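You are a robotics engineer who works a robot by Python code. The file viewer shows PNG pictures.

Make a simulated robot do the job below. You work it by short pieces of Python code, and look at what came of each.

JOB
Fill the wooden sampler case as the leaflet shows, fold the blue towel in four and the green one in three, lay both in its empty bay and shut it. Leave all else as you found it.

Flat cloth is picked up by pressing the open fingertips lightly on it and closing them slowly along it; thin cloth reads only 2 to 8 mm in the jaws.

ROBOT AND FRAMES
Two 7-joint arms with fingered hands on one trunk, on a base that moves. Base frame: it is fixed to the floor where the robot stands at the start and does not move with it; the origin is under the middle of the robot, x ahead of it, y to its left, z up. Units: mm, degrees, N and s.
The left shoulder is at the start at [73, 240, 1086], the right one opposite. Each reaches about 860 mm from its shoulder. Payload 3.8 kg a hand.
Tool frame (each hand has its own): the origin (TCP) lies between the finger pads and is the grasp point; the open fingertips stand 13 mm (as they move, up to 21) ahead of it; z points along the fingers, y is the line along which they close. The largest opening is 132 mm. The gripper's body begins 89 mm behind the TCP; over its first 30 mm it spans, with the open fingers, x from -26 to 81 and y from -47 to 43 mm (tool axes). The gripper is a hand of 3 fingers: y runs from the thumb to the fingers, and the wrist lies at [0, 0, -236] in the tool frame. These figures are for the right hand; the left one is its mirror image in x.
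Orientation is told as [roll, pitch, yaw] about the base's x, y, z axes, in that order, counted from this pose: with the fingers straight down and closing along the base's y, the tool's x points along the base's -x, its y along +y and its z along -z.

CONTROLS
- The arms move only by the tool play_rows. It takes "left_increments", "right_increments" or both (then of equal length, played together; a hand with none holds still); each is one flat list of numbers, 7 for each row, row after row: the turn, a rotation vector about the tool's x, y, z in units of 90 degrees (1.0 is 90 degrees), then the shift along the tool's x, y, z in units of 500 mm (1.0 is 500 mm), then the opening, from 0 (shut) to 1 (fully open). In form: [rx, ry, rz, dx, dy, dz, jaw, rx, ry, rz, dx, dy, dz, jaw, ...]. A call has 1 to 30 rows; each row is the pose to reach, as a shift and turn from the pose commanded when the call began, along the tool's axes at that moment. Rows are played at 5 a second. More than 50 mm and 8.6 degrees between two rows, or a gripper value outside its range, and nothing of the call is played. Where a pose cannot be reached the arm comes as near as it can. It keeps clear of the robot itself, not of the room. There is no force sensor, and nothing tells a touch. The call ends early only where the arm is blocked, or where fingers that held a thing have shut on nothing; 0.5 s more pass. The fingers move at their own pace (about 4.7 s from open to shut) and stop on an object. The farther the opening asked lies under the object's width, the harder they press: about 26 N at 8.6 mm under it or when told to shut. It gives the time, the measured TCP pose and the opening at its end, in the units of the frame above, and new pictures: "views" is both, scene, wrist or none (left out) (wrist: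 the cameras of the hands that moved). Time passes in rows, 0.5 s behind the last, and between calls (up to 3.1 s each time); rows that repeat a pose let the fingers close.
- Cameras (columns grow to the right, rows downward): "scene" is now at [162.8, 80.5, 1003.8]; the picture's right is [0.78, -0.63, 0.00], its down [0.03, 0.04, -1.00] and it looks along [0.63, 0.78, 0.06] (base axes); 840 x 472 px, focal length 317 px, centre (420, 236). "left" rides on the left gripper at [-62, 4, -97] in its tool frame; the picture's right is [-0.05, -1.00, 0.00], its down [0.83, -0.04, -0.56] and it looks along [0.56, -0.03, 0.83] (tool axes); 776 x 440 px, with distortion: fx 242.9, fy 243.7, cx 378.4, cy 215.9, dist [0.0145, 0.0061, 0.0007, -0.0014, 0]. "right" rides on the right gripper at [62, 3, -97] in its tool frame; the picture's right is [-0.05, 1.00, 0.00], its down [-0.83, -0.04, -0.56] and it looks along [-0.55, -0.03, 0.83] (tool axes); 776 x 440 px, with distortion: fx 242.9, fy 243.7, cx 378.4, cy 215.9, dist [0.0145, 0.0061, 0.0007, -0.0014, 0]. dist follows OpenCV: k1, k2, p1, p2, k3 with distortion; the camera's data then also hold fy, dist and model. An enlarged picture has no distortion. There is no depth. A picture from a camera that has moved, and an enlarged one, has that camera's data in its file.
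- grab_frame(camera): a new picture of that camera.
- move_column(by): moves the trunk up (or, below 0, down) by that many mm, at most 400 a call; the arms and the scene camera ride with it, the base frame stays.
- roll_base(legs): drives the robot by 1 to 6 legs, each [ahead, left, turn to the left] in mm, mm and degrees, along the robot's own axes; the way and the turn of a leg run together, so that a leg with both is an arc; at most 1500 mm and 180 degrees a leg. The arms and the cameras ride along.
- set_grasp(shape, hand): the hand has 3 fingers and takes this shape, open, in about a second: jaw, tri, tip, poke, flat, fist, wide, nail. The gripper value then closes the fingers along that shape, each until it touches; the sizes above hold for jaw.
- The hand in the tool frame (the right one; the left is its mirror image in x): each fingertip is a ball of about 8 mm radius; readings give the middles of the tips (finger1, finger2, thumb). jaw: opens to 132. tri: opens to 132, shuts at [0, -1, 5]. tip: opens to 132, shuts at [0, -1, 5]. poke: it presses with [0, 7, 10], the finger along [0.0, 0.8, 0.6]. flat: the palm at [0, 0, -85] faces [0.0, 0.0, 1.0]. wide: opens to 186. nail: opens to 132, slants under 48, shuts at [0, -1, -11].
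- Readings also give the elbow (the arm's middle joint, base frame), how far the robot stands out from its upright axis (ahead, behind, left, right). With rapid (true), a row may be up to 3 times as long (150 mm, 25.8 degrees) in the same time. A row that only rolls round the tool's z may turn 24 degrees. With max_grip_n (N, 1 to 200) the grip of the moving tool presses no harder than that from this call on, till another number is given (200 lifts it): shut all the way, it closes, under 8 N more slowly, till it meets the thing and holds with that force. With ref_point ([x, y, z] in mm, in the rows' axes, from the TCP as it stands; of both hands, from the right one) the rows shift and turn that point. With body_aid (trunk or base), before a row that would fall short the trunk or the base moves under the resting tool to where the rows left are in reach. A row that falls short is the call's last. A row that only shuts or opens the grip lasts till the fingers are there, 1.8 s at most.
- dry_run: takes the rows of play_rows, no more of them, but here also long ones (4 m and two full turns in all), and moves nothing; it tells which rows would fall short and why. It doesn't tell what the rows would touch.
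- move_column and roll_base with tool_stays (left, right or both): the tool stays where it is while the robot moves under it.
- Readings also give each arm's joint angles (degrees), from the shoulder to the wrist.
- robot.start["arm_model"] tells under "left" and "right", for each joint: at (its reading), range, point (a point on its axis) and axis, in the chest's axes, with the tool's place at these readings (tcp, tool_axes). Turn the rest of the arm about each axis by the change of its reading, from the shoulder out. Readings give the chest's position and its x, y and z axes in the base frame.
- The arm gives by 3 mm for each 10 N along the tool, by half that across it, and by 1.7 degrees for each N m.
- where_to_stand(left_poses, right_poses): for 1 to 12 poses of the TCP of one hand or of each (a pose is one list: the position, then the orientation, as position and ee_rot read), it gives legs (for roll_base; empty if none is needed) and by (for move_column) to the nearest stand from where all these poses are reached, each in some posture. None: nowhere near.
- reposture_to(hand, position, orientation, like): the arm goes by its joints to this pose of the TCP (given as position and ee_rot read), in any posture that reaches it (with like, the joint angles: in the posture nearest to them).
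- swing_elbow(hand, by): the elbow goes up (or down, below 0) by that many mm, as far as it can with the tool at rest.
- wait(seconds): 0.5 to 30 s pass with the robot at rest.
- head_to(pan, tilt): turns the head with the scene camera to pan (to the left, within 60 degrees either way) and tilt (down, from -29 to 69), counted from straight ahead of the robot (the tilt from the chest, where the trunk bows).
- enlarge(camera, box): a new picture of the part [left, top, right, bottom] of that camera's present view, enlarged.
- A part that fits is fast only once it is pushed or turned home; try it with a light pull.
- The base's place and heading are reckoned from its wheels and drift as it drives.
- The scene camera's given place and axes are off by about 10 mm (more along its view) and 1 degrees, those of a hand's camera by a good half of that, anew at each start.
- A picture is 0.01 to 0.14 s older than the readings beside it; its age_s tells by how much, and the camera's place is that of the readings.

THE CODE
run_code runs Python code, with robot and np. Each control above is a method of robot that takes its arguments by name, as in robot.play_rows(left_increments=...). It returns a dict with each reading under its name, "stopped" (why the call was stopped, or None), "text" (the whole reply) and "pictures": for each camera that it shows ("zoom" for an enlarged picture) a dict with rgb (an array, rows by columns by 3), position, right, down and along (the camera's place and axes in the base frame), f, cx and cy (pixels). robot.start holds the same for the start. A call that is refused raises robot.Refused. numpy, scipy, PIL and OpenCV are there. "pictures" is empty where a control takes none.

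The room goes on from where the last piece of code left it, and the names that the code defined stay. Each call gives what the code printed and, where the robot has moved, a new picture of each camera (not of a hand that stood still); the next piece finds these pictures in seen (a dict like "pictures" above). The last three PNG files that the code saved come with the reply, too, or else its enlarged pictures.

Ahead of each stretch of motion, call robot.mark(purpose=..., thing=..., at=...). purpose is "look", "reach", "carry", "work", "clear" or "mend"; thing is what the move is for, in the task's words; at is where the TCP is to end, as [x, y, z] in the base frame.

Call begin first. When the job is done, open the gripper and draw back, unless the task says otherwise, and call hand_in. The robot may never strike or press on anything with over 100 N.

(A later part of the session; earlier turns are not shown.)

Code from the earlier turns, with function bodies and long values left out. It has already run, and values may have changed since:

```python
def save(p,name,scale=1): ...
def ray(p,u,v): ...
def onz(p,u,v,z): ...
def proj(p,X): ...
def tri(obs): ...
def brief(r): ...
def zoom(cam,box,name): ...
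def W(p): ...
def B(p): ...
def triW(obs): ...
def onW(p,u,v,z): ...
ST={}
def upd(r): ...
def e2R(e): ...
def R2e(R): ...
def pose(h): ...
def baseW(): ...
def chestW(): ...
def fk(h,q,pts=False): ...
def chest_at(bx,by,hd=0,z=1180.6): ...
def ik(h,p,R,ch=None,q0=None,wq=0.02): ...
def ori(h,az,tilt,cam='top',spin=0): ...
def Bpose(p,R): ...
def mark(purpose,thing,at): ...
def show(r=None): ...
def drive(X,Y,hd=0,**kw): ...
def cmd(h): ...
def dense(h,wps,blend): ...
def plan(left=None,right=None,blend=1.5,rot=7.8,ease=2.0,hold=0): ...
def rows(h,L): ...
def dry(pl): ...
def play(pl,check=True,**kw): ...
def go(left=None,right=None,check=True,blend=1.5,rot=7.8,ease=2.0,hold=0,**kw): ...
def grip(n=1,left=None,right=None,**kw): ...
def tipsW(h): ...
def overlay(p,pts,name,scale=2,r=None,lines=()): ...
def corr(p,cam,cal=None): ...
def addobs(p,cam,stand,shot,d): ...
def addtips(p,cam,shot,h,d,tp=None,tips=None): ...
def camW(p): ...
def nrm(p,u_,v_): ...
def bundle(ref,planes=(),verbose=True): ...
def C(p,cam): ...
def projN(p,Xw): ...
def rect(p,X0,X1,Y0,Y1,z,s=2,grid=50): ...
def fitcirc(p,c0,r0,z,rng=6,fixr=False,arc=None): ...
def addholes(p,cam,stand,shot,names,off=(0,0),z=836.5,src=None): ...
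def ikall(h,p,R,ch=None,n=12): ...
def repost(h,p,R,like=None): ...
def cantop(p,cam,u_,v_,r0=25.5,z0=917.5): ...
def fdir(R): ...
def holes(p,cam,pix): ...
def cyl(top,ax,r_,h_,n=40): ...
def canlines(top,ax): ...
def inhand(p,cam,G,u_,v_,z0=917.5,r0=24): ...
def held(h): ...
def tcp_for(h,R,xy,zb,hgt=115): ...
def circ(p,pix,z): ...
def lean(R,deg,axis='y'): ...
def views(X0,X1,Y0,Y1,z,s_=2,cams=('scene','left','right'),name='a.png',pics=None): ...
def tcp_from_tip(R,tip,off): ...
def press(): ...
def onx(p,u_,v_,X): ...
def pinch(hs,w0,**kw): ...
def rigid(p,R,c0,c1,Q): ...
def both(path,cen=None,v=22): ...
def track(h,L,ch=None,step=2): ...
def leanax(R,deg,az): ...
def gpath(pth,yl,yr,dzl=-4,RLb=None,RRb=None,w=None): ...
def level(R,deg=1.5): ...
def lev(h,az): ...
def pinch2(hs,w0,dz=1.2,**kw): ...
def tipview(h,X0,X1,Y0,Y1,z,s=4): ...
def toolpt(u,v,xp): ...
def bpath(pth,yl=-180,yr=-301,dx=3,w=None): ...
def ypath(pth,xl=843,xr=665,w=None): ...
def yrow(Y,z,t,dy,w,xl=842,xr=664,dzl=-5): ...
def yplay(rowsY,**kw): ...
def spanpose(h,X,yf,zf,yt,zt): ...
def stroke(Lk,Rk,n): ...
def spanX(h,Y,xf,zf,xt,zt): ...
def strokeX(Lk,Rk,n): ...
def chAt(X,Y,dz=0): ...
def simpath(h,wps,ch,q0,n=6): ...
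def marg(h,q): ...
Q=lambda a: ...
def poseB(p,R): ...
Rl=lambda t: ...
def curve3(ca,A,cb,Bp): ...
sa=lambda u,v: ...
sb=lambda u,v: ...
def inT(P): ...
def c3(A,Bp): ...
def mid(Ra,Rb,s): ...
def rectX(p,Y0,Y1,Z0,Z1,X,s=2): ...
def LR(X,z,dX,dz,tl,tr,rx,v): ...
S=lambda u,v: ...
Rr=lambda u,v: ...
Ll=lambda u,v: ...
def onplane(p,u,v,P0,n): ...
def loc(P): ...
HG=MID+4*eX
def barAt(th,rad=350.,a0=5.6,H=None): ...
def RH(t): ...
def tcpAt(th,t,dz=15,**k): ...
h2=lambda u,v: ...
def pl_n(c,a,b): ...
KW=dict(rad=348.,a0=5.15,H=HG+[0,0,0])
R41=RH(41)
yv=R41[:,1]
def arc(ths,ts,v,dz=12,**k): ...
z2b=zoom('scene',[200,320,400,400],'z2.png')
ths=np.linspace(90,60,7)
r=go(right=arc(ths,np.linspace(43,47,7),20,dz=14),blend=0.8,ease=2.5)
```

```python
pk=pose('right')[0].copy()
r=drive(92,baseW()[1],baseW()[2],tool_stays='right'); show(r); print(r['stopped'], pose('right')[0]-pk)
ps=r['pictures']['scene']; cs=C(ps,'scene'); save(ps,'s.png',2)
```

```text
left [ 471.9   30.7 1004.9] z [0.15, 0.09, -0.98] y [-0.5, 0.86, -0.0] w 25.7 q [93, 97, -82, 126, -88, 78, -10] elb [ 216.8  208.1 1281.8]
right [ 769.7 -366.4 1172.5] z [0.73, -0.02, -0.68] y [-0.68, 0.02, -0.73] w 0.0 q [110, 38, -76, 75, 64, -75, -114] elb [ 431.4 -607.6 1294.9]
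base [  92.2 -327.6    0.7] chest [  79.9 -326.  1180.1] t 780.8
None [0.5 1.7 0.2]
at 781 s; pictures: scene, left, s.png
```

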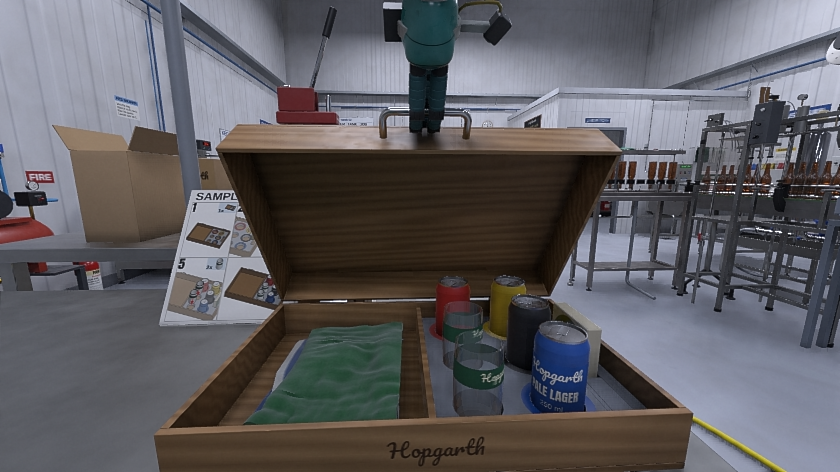

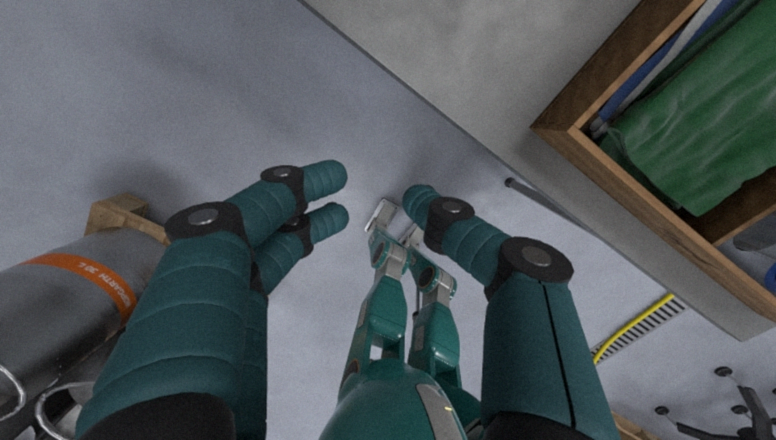

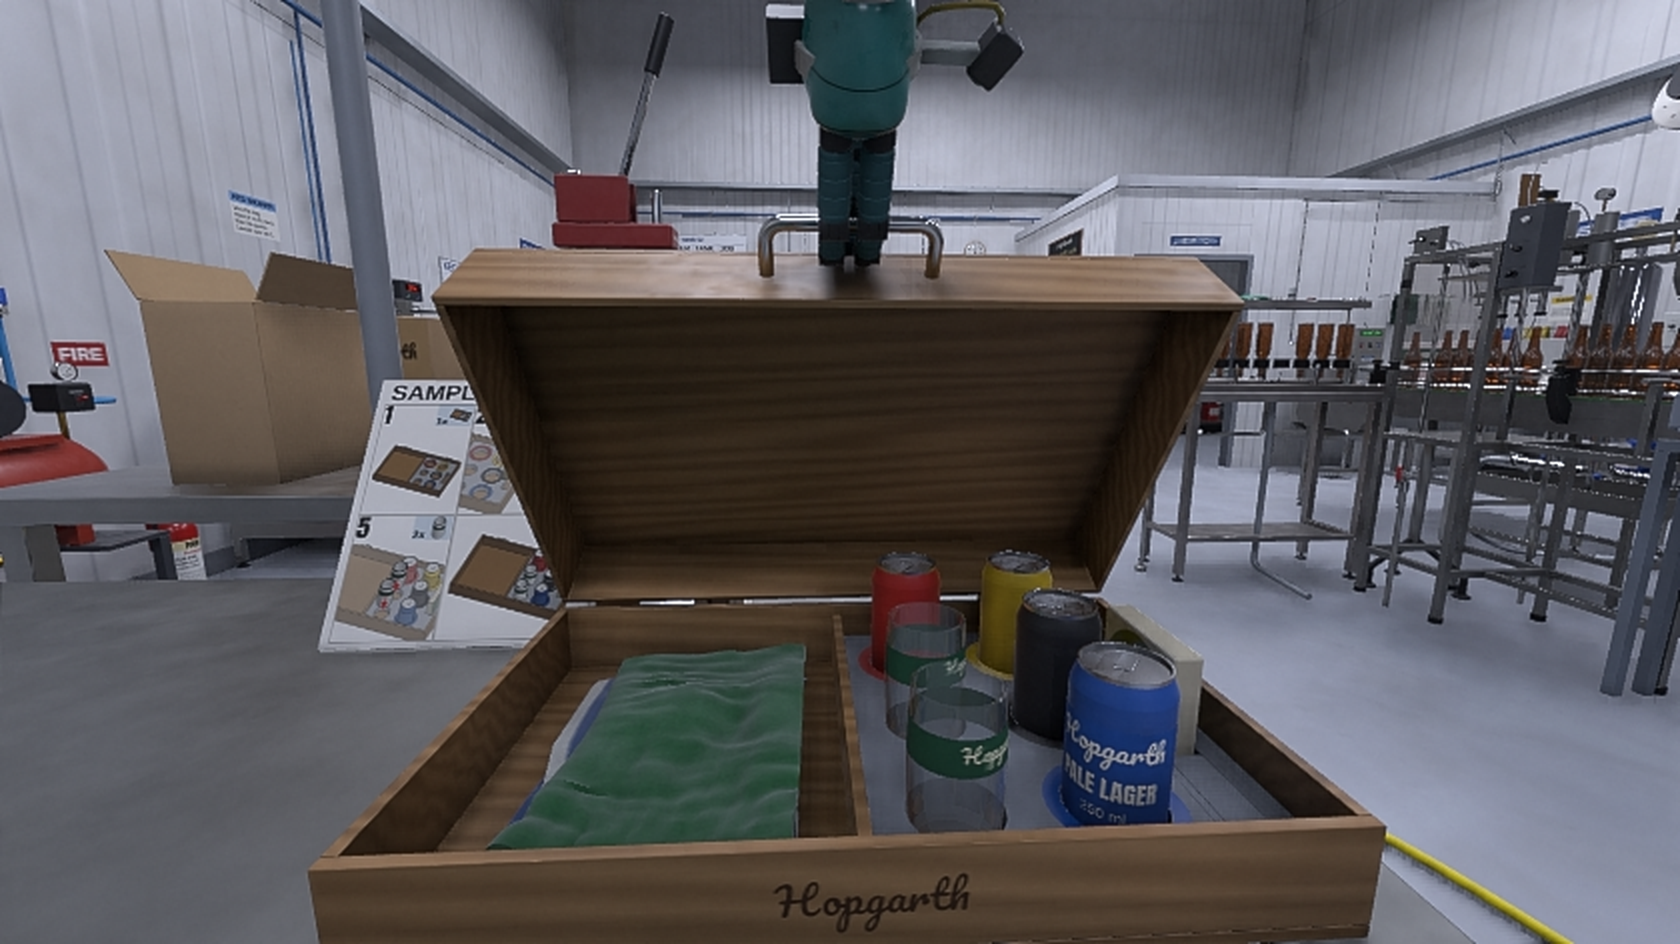

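```python
s2=lambda u,v:(u/2-.25,v/2-.25)
FL=onW(cs,*s2(310,871),866); FR=onW(cs,*s2(1386,826),866); BL2=onW(cs,*s2(562,606),866); BR2=onW(cs,*s2(1101,598),866)
print(FL.round(1),FR.round(1),BL2.round(1),BR2.round(1),np.linalg.norm(FL-FR),np.linalg.norm(BL2-BR2))
pr_=robot.grab_frame(camera='right')['pictures']['right']; cr=C(pr_,'right'); save(pr_,'r.png',1.5)
z1=zoom('scene',[160,185,300,330],'z1.png'); z2=zoom('scene',[410,265,690,425],'z2.png')
print(ST['right_fingertips'], ST['right_position'])
```

```text
[ 595.6 -108.   866. ] [ 583.5 -620.5  866. ] [ 913.  -110.7  866. ] [ 893.8 -629.   866. ] 512.6012500455115 518.7362898622597
[[12.3, 2.5, 5.3], [-13.2, 3.6, 4.8], [-0.4, -4.9, 2.4]] [532.0, 658.6, 1172.5]
at 781 s; pictures: r.png, z1.png, z2.png
```

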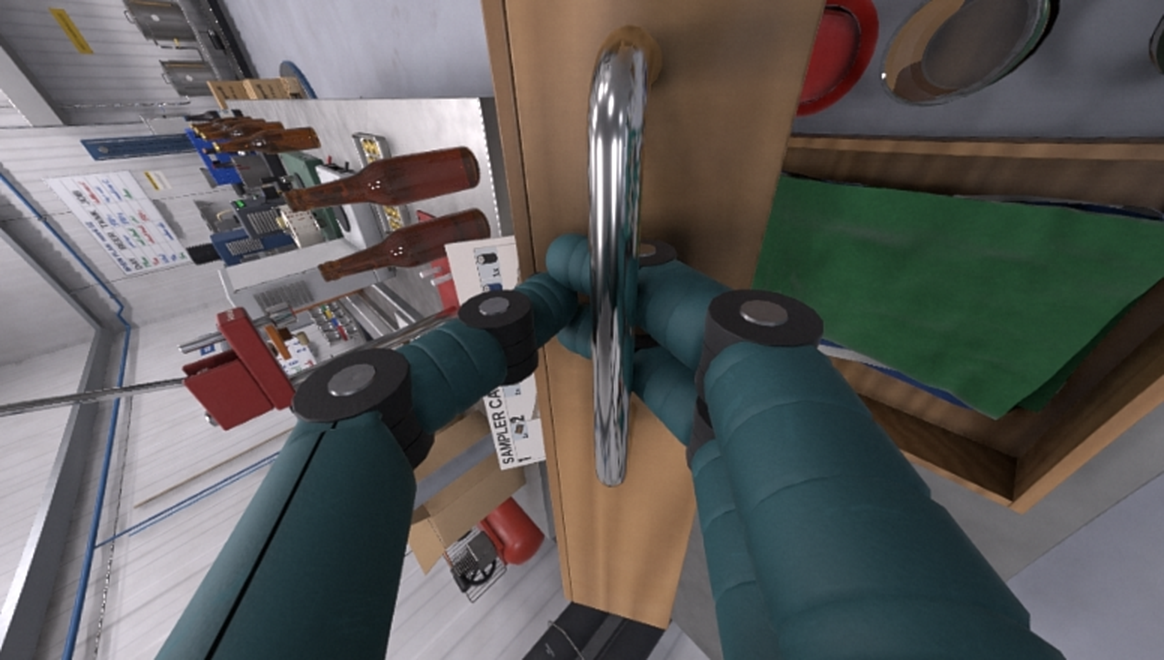

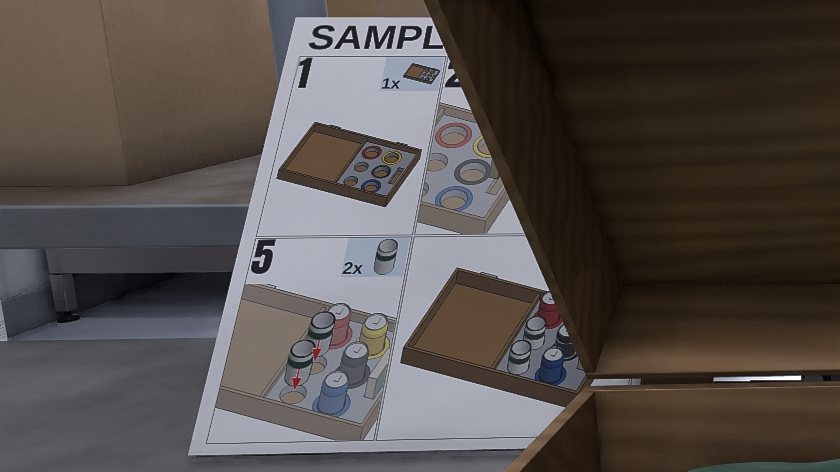

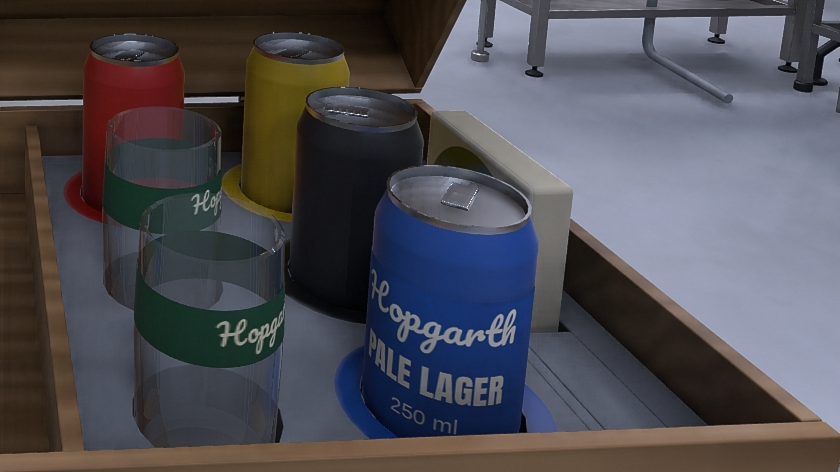

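```python
ths=np.linspace(55,4,11)
r=go(right=arc(ths,np.linspace(46.5,42,11),20,dz=12),blend=0.8,ease=3)
print(press(),ST['right_fingertips'])
ps=robot.grab_frame(camera='scene')['pictures']['scene']; save(ps,'s.png',2)
```

```text
21 rows: every row is in reach
left [ 472.7   30.6 1004.7] z [0.15, 0.09, -0.98] y [-0.5, 0.86, -0.0] w 25.7 q [93, 97, -82, 126, -88, 78, -10] elb [ 216.8  208.1 1280.8]
right [ 571.2 -362.6  911.3] z [0.67, -0.02, -0.74] y [-0.74, 0.02, -0.67] w 0.0 q [90, 38, -90, 119, 38, -86, -70] elb [ 439.2 -643.3 1175. ]
base [  92.4 -327.6    0.7] chest [  81.1 -326.  1179.9] t 785.3
{'left': [0.0, 0.0, 0.0], 'right': [1.1, -0.2, -1.1]} [[12.8, 4.2, 6.3], [-13.2, 3.6, 4.8], [-0.5, -3.4, 1.3]]
at 785 s; pictures: scene, right, s.png
```

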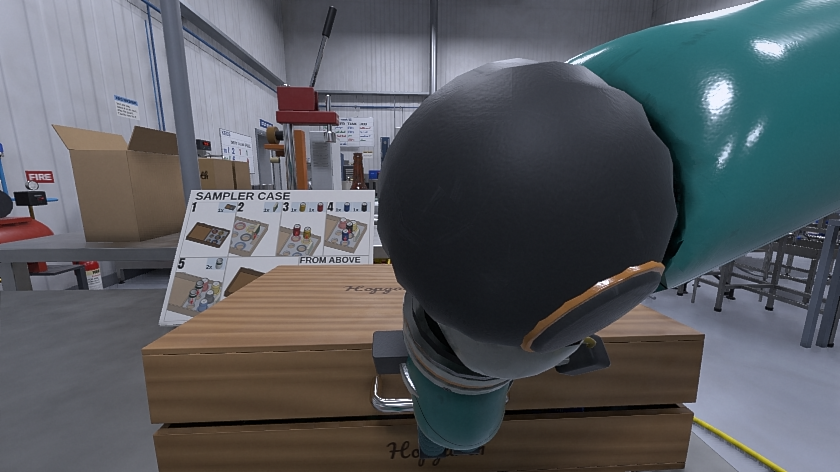

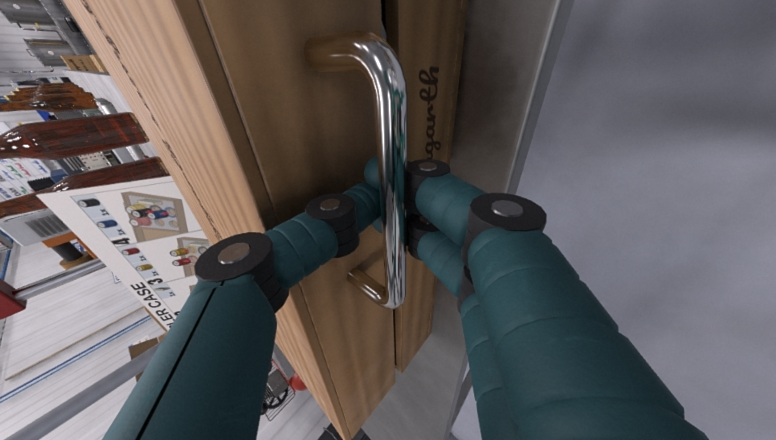

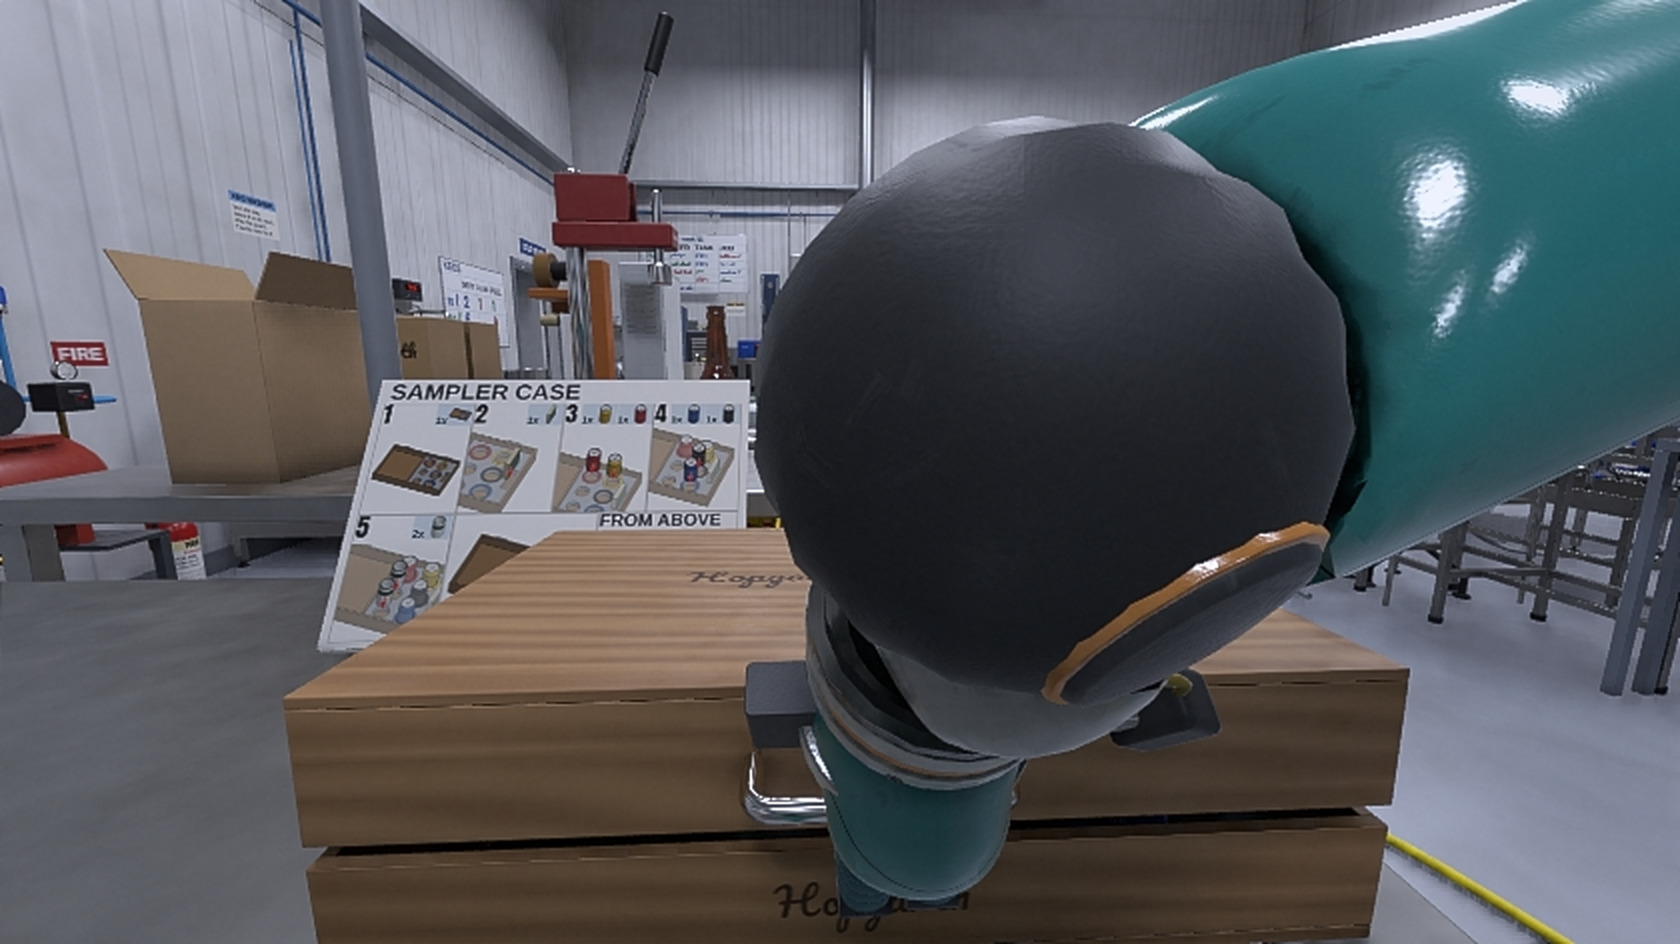

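```python
r=go(right=arc([0.2],[42],4,dz=11),blend=0.5,ease=1.5)
print(press(),ST['right_fingertips'])
ps=robot.grab_frame(camera='scene')['pictures']['scene']; save(ps,'s.png',2)
```

```text
8 rows: every row is in reach
left [ 472.5   30.6 1004.5] z [0.15, 0.09, -0.98] y [-0.5, 0.87, -0.0] w 25.7 q [93, 97, -82, 126, -88, 78, -10] elb [ 216.8  208.1 1280.8]
right [ 567.2 -362.8  890.3] z [0.67, -0.02, -0.74] y [-0.74, 0.02, -0.67] w 0.0 q [88, 37, -92, 118, 35, -86, -69] elb [ 438.6 -641.  1160.9]
base [  92.4 -327.6    0.7] chest [  80.9 -326.  1179.9] t 787.1
{'left': [0.0, 0.0, 0.0], 'right': [0.7, -0.5, 0.0]} [[11.1, 3.6, 4.7], [-13.2, 3.6, 4.8], [0.7, -4.9, 2.6]]
at 787 s; pictures: scene, right, s.png
```

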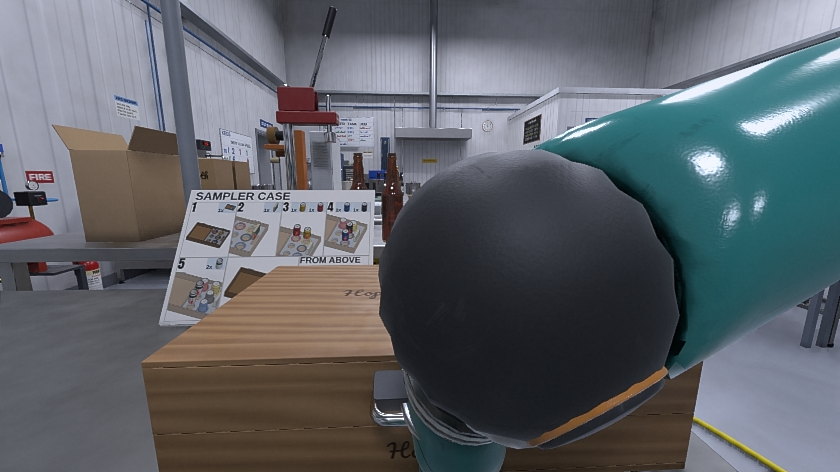

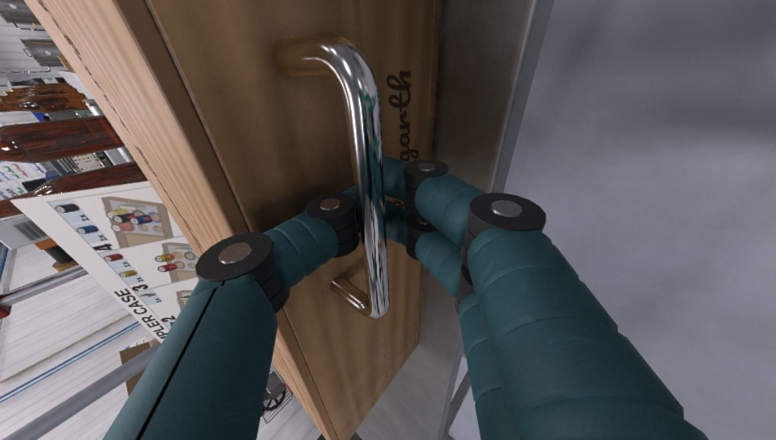

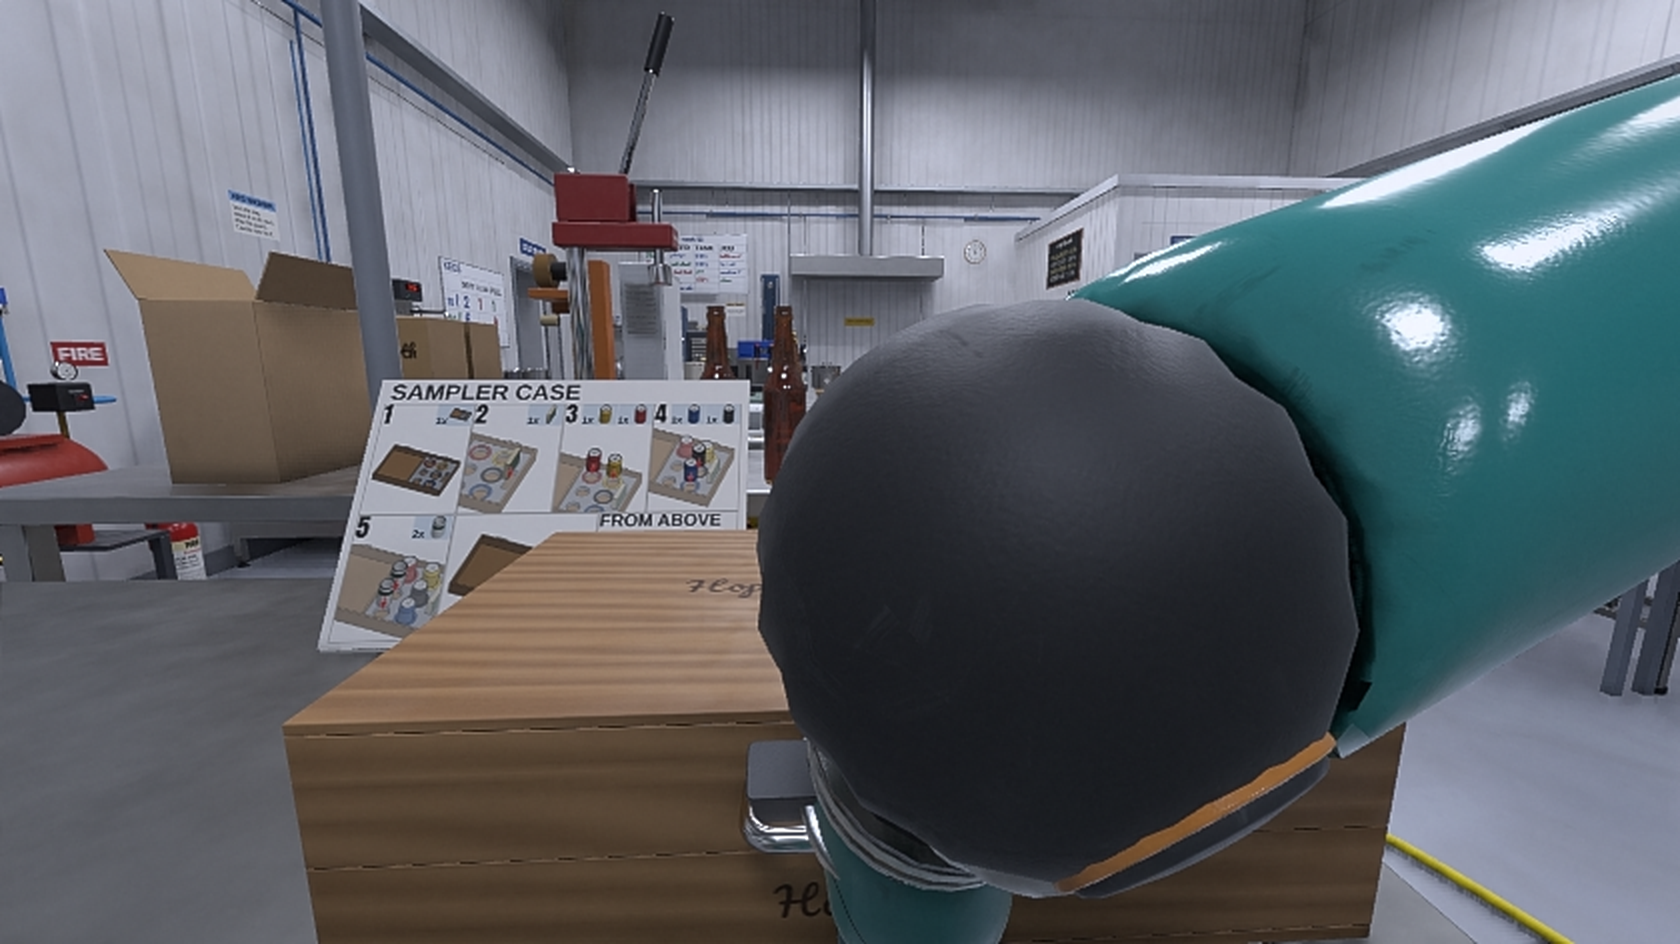

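```python
p0,R_=cmd('right'); ax=R_[:,2]
mark('clear','lid of the sampler case',[480,-600,1000])
r=play({'right':[(p0-3*ax,R_,10/132),(p0-7*ax,R_,20/132),(p0-7*ax,R_,20/132)]},False); print(ST['right_gripper_width'])
r=go(right=[(p0-24*ax,RH(39),22,9),(p0-48*ax,RH(32),30,12),([505,-480,975],RH(22),50,28),([480,-600,1005],RH(15),70,28)],
     left=[(cmd('left')[0],cmd('left')[1],w,30) for w in (26,30,50,70)],blend=0.8)
r=upd(robot.head_to(pan=-4,tilt=26)); ps=r['pictures']['scene']; save(ps,'s.png',2)
```

```text
22.4
16 rows: every row is in reach
left [ 472.5   30.7 1004.6] z [0.15, 0.09, -0.98] y [-0.5, 0.86, -0.0] w 69.3 q [93, 97, -82, 126, -88, 78, -10] elb [ 216.8  208.1 1280.8]
right [ 480.4 -600.3 1004.8] z [0.26, -0.01, -0.97] y [-0.97, 0.03, -0.26] w 68.6 q [89, 91, -75, 134, 87, -75, -113] elb [ 257.6 -848.2 1270.9]
base [  92.4 -327.6    0.7] chest [  80.9 -326.  1179.9] t 791.9
at 793 s; pictures: scene, right, left, s.png
```

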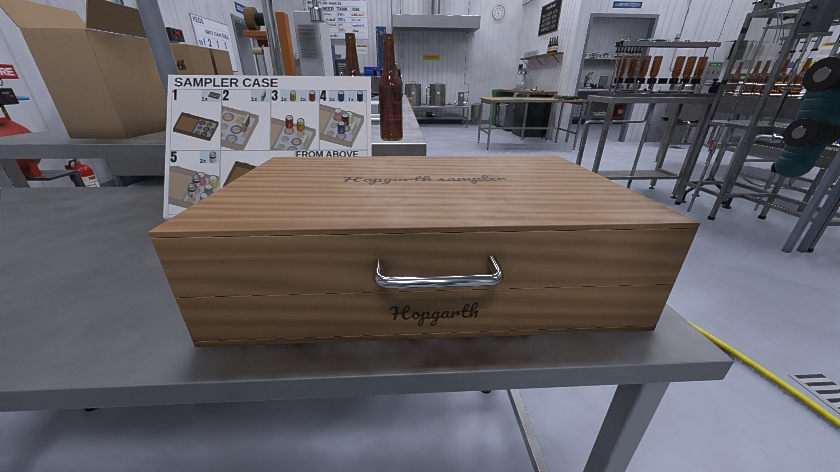

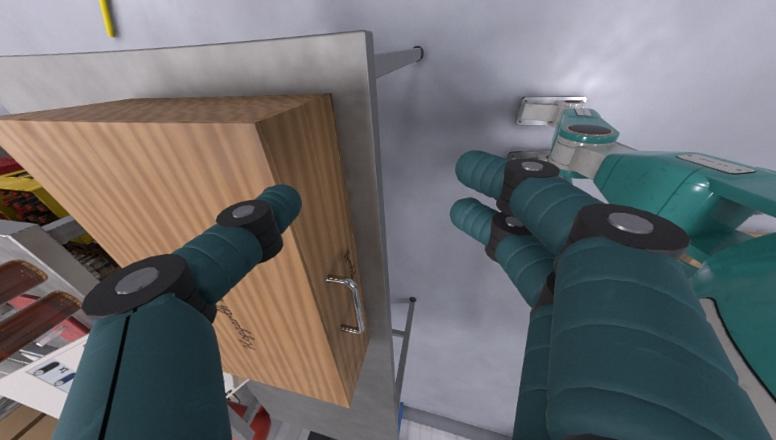

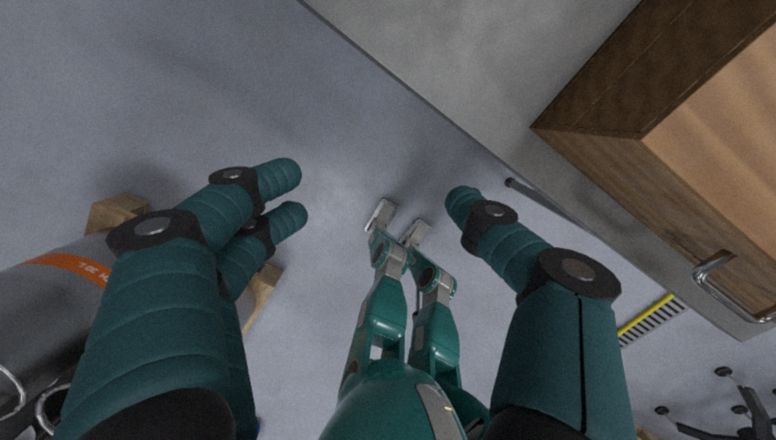

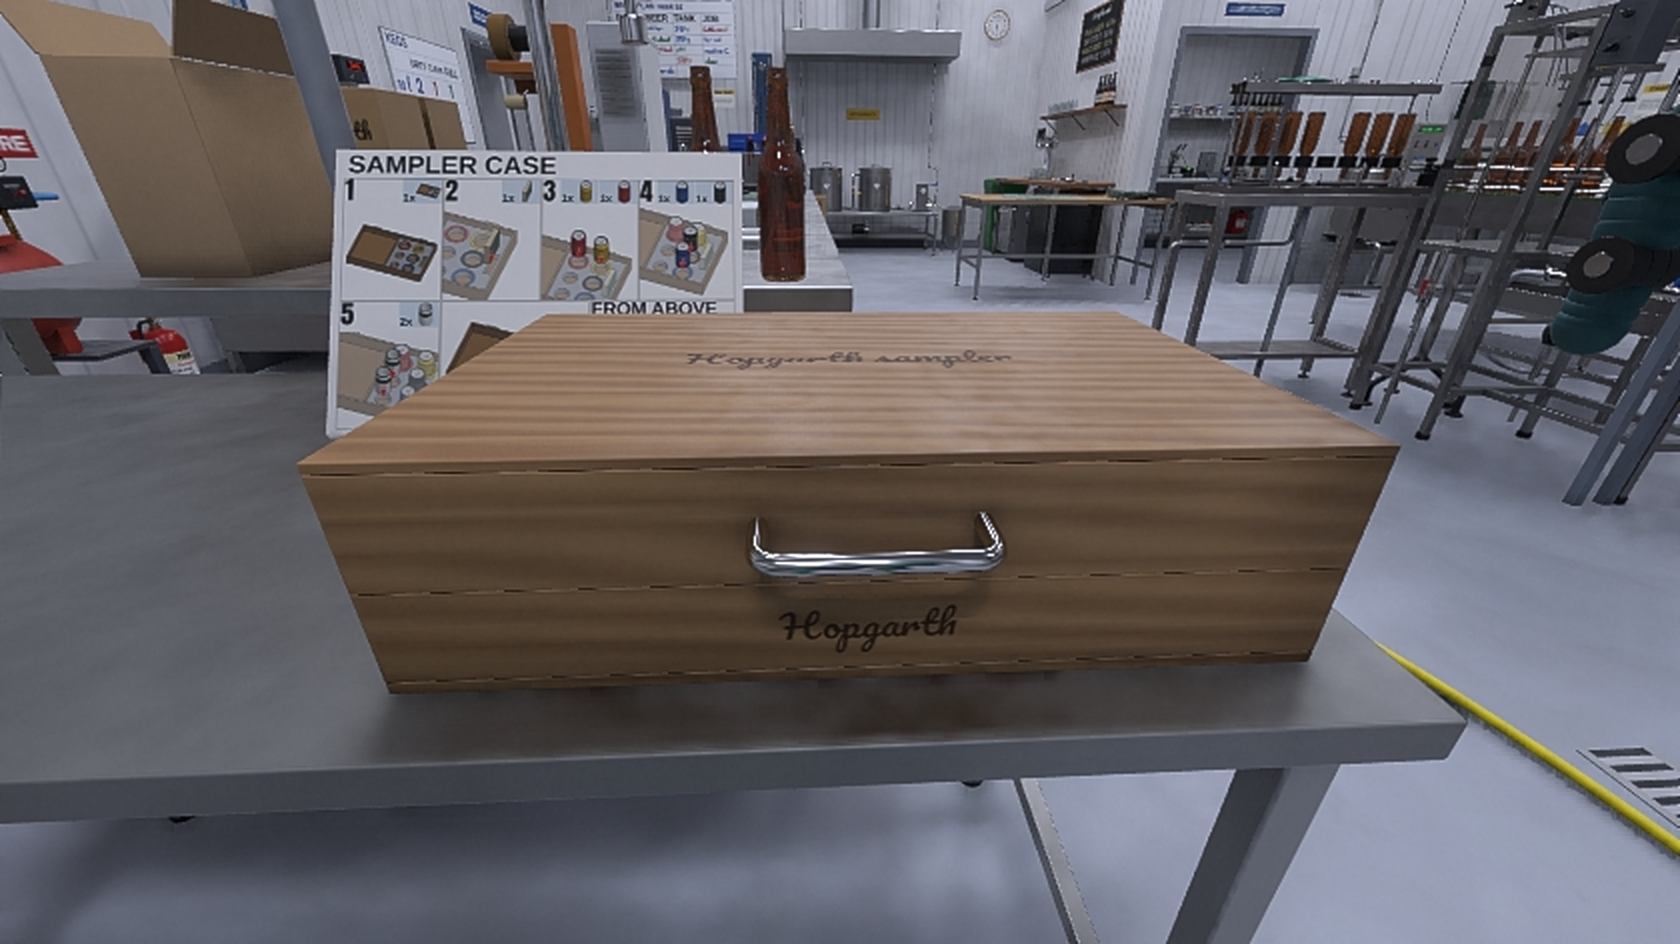

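Request:
hand_in()

```text
Handed in.
```

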